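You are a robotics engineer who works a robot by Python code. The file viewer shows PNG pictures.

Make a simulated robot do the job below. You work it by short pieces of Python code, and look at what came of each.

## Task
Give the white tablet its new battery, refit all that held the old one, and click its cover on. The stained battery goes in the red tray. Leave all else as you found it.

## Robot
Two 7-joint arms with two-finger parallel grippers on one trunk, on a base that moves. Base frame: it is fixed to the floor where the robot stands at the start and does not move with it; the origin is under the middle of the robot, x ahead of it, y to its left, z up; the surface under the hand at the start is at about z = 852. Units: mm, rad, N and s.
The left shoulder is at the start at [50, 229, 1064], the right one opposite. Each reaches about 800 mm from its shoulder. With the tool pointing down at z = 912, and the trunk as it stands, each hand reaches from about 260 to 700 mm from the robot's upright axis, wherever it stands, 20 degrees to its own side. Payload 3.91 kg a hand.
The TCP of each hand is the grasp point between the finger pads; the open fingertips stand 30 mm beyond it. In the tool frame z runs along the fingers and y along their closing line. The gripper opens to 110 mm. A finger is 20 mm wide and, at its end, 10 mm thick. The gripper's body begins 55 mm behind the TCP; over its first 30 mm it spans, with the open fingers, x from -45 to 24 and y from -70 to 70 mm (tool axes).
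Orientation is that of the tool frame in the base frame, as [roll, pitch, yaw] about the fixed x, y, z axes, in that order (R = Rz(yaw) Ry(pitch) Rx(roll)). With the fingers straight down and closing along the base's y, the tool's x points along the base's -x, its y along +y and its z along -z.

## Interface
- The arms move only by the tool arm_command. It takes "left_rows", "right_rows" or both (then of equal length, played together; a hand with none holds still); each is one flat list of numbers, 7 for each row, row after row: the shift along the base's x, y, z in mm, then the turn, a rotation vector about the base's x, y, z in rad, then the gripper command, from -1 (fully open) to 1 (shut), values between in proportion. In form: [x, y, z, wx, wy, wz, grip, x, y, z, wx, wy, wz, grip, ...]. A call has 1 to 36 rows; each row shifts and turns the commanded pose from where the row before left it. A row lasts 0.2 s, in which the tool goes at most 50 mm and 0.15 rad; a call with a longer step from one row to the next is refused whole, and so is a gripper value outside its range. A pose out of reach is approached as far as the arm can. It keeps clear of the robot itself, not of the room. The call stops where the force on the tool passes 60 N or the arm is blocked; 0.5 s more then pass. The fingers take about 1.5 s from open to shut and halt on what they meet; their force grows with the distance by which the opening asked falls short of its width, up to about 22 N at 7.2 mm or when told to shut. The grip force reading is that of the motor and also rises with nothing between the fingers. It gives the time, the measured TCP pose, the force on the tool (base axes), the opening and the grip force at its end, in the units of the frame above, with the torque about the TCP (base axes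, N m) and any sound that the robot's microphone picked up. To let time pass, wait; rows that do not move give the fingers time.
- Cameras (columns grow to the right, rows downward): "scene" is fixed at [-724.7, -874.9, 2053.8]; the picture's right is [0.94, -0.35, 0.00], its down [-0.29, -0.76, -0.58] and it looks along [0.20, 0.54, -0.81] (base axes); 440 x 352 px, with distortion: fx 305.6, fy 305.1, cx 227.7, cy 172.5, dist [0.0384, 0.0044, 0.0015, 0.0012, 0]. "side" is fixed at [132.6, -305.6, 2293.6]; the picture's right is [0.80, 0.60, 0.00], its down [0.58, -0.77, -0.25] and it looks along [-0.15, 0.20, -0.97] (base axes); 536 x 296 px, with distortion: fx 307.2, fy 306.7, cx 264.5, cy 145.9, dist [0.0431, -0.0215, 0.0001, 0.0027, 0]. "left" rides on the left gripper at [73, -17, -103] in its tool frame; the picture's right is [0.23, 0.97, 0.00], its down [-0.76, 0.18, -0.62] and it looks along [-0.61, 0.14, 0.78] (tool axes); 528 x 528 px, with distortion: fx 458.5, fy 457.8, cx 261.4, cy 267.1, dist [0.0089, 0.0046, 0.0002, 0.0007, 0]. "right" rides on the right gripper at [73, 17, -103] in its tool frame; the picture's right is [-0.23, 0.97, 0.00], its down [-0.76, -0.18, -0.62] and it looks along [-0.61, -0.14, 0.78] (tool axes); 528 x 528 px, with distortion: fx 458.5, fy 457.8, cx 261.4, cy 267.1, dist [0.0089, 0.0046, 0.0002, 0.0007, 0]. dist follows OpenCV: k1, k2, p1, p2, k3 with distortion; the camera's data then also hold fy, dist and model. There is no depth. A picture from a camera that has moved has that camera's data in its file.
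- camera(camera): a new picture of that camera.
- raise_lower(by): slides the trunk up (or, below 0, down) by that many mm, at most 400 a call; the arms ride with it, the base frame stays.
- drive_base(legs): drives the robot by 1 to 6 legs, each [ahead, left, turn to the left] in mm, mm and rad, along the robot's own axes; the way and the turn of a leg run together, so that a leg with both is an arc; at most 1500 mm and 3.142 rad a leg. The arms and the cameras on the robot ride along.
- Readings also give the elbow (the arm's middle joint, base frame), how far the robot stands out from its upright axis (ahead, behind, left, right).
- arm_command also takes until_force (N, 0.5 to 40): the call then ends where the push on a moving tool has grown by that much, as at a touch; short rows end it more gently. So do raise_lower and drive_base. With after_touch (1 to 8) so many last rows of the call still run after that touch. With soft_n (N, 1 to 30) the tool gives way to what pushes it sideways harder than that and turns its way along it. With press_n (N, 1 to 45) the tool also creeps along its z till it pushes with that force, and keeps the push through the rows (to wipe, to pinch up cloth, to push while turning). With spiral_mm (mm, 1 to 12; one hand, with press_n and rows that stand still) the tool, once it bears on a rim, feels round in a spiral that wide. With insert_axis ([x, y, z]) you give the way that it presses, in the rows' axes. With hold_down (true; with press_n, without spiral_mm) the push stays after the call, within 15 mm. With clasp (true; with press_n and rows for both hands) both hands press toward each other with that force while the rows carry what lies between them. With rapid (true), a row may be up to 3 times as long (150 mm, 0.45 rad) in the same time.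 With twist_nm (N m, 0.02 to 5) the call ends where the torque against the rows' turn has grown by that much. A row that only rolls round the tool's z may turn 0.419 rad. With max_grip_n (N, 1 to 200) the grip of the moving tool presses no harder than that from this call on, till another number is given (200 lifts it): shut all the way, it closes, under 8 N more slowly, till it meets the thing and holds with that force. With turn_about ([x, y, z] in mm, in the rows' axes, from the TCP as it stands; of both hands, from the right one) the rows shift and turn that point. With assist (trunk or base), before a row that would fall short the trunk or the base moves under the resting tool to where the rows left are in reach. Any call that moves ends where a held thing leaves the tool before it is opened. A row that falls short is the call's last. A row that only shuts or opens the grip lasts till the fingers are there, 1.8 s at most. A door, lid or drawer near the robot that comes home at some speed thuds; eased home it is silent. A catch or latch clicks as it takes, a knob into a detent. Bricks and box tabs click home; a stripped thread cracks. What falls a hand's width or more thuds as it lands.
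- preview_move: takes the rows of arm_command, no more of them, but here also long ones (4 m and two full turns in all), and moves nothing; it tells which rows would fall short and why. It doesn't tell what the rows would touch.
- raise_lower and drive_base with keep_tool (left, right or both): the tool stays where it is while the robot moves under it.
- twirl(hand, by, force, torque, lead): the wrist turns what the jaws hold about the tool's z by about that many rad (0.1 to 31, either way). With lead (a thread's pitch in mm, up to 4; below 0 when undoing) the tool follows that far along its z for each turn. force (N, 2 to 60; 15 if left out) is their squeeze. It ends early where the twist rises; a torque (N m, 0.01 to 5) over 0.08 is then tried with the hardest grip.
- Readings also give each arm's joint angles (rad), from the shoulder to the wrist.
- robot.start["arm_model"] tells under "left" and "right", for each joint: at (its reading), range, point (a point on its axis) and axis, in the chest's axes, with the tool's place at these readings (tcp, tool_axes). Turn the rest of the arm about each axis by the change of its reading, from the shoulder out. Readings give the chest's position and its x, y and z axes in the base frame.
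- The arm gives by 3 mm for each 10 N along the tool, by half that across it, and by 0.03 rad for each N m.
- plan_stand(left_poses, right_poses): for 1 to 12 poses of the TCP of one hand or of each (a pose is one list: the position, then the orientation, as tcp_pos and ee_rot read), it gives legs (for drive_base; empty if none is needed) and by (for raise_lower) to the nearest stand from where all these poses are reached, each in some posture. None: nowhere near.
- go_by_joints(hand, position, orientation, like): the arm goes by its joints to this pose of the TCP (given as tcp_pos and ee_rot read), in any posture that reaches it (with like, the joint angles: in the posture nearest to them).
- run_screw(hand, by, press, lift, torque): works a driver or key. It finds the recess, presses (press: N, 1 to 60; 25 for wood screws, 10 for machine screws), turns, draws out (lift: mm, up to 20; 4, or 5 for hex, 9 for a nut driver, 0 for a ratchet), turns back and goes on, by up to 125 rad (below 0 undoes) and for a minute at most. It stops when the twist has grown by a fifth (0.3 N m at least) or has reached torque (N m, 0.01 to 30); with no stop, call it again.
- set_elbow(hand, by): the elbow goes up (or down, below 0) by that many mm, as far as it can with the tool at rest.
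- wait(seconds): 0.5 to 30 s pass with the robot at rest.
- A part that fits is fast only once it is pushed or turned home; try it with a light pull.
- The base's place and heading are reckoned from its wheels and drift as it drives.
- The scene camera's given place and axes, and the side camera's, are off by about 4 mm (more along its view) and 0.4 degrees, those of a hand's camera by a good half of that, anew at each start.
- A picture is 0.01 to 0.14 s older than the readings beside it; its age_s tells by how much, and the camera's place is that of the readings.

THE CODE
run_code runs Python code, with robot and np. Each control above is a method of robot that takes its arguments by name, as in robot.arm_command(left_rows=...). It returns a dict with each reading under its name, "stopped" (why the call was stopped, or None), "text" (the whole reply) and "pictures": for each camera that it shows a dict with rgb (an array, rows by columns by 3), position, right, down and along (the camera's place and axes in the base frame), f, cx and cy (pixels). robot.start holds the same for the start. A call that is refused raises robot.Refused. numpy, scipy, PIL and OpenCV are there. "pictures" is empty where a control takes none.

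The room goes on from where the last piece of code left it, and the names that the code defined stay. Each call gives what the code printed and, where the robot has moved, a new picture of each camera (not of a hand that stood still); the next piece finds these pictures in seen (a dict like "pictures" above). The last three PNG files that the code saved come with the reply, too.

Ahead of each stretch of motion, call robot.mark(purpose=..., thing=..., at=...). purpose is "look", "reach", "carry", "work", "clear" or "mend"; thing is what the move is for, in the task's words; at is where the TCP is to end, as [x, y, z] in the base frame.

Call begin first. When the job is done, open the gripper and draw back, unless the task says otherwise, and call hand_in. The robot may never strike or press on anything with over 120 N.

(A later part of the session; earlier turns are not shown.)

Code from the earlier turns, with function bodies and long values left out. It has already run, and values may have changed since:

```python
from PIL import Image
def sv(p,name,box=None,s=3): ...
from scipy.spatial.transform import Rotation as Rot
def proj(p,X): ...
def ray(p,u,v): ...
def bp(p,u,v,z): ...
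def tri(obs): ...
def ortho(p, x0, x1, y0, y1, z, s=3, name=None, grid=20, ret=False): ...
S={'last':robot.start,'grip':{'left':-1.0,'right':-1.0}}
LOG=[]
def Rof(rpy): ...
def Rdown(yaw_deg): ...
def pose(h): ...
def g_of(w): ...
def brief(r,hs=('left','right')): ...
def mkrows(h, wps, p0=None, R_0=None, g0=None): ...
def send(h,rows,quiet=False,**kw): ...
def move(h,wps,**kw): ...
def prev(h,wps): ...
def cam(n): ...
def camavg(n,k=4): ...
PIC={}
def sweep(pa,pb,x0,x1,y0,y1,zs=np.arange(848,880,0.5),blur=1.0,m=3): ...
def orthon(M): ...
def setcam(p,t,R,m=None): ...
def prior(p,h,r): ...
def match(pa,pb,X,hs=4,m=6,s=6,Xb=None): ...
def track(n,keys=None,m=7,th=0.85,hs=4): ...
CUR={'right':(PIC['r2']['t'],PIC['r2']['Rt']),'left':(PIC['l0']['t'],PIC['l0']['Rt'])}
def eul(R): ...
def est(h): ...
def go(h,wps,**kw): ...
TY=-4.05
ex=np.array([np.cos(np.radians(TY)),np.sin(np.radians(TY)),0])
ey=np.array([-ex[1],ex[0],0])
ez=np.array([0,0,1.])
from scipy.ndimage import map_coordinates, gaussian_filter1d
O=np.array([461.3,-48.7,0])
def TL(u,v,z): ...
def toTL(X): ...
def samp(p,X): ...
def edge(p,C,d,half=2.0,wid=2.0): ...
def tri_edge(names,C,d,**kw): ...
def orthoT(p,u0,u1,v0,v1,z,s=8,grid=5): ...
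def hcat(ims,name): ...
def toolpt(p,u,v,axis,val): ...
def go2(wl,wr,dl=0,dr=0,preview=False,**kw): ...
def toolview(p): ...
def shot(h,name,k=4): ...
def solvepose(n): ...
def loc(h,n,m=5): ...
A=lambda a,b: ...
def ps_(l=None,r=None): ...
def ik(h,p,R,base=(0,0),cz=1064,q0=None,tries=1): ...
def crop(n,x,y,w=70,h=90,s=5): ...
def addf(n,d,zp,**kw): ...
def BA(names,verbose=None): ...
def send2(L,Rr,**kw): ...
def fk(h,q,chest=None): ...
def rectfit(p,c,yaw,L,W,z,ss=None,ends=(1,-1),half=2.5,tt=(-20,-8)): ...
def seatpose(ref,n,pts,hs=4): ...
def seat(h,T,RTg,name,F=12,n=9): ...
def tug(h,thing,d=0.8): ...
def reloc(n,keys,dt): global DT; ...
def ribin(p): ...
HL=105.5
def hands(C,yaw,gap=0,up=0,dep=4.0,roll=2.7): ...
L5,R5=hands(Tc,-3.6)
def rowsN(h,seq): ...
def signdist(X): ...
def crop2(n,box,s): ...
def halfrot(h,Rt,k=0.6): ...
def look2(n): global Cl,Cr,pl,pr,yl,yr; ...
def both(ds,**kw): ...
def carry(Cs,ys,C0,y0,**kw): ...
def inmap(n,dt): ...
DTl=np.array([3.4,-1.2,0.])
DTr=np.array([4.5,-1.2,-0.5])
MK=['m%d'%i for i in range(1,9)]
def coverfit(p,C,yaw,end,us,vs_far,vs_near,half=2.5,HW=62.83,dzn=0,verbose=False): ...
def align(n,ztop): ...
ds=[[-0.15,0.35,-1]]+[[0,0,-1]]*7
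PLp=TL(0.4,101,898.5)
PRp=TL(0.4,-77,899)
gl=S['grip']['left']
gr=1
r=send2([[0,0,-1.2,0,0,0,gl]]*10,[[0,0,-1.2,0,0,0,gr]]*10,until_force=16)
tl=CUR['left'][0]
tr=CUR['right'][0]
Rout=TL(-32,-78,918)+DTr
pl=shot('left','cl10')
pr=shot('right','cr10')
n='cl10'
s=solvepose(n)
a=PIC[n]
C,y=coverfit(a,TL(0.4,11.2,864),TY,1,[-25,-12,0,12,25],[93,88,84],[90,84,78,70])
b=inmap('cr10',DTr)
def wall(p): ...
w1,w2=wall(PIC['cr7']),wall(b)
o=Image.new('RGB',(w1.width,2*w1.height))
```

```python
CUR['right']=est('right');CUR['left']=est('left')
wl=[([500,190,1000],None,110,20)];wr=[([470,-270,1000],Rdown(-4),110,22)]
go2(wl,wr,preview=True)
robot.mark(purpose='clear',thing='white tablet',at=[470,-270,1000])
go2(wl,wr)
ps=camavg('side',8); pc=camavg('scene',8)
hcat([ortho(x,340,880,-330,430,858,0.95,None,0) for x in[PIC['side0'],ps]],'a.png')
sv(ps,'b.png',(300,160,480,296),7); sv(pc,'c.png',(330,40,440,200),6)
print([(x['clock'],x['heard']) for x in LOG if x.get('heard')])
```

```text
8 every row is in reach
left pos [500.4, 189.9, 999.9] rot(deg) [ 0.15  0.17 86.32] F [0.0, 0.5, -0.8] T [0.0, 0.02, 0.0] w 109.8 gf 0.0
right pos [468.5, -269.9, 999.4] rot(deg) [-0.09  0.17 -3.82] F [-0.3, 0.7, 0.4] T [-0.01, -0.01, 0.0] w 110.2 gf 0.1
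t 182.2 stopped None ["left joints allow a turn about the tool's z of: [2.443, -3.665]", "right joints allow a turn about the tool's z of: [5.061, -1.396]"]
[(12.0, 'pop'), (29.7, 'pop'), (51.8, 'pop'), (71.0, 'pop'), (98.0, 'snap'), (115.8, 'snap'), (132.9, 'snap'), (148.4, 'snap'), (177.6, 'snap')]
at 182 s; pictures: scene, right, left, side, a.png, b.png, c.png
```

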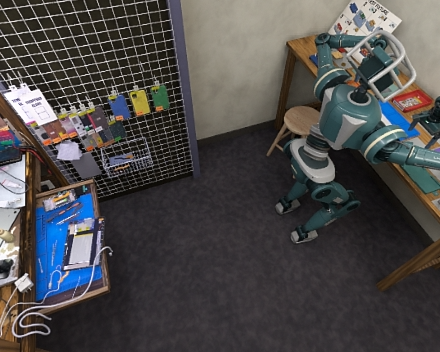

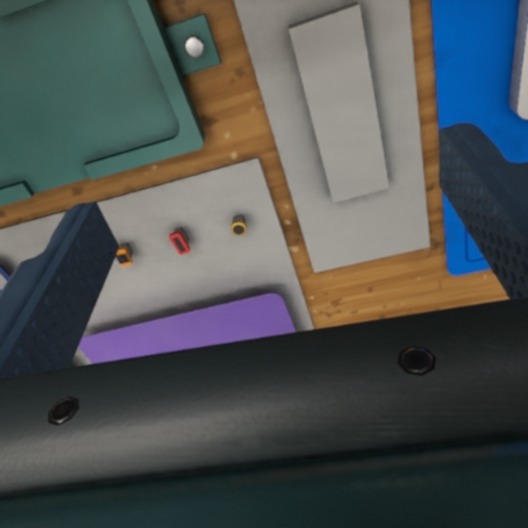

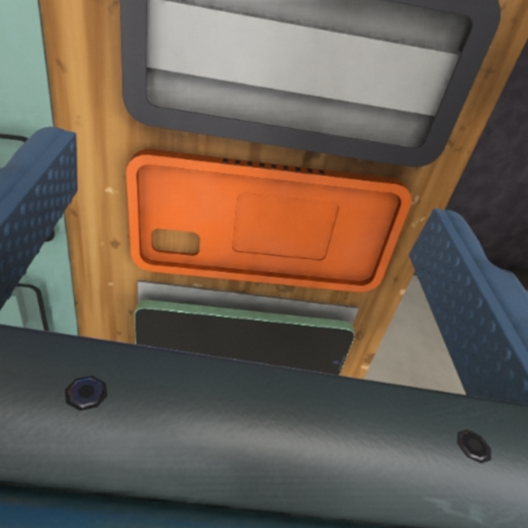

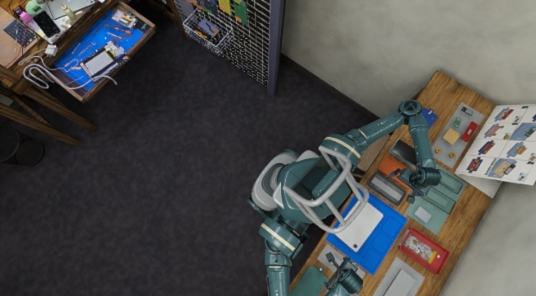

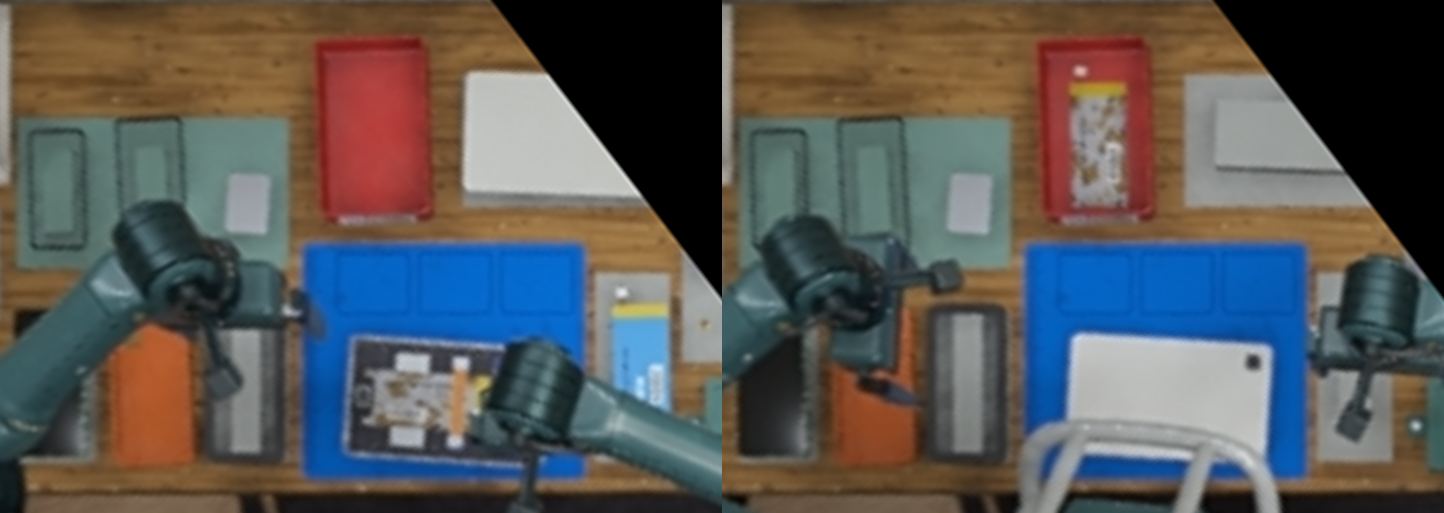

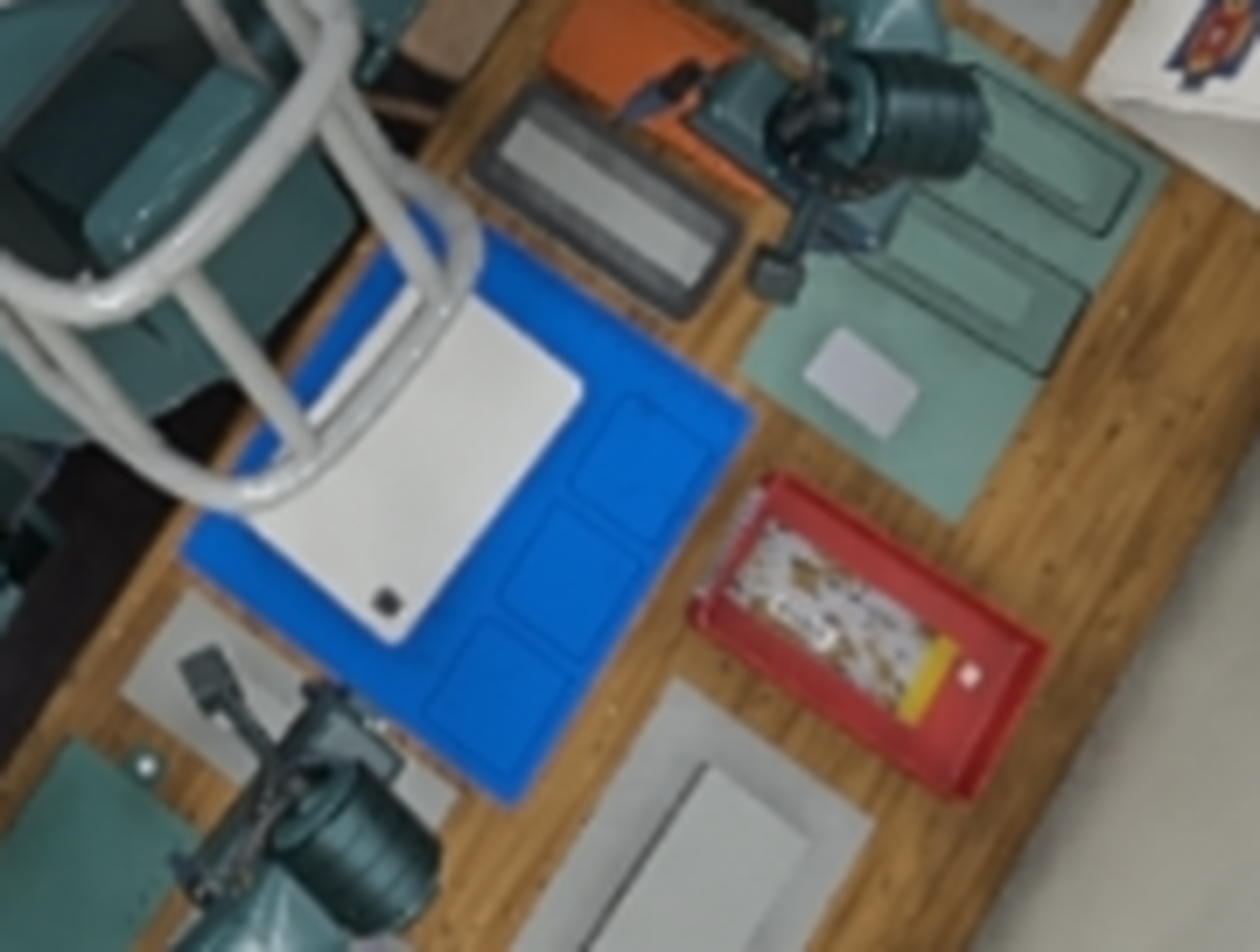

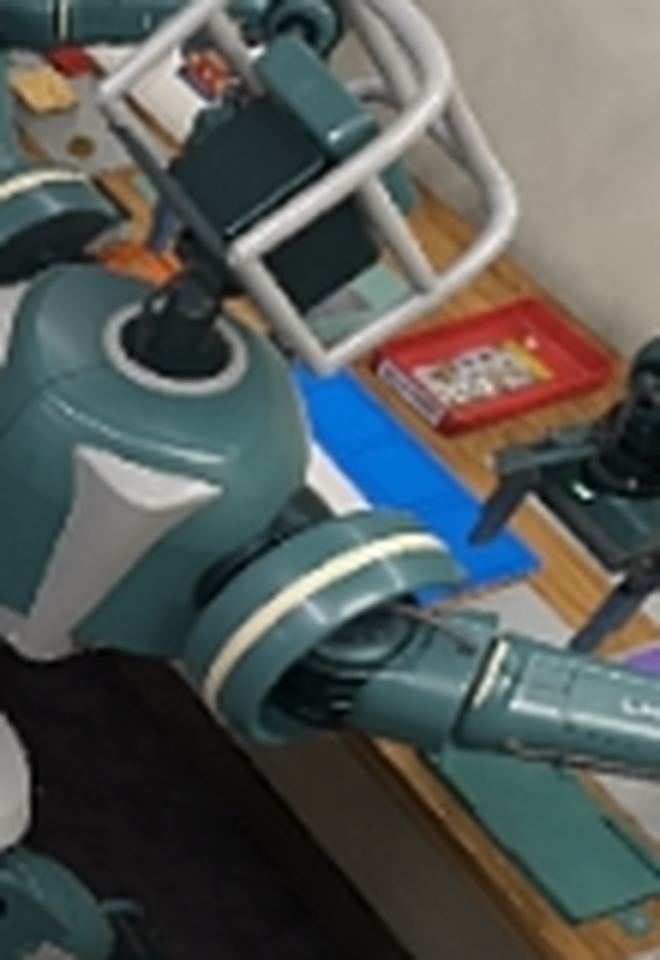

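Request:
hand_in()

```text
Handed in.
```

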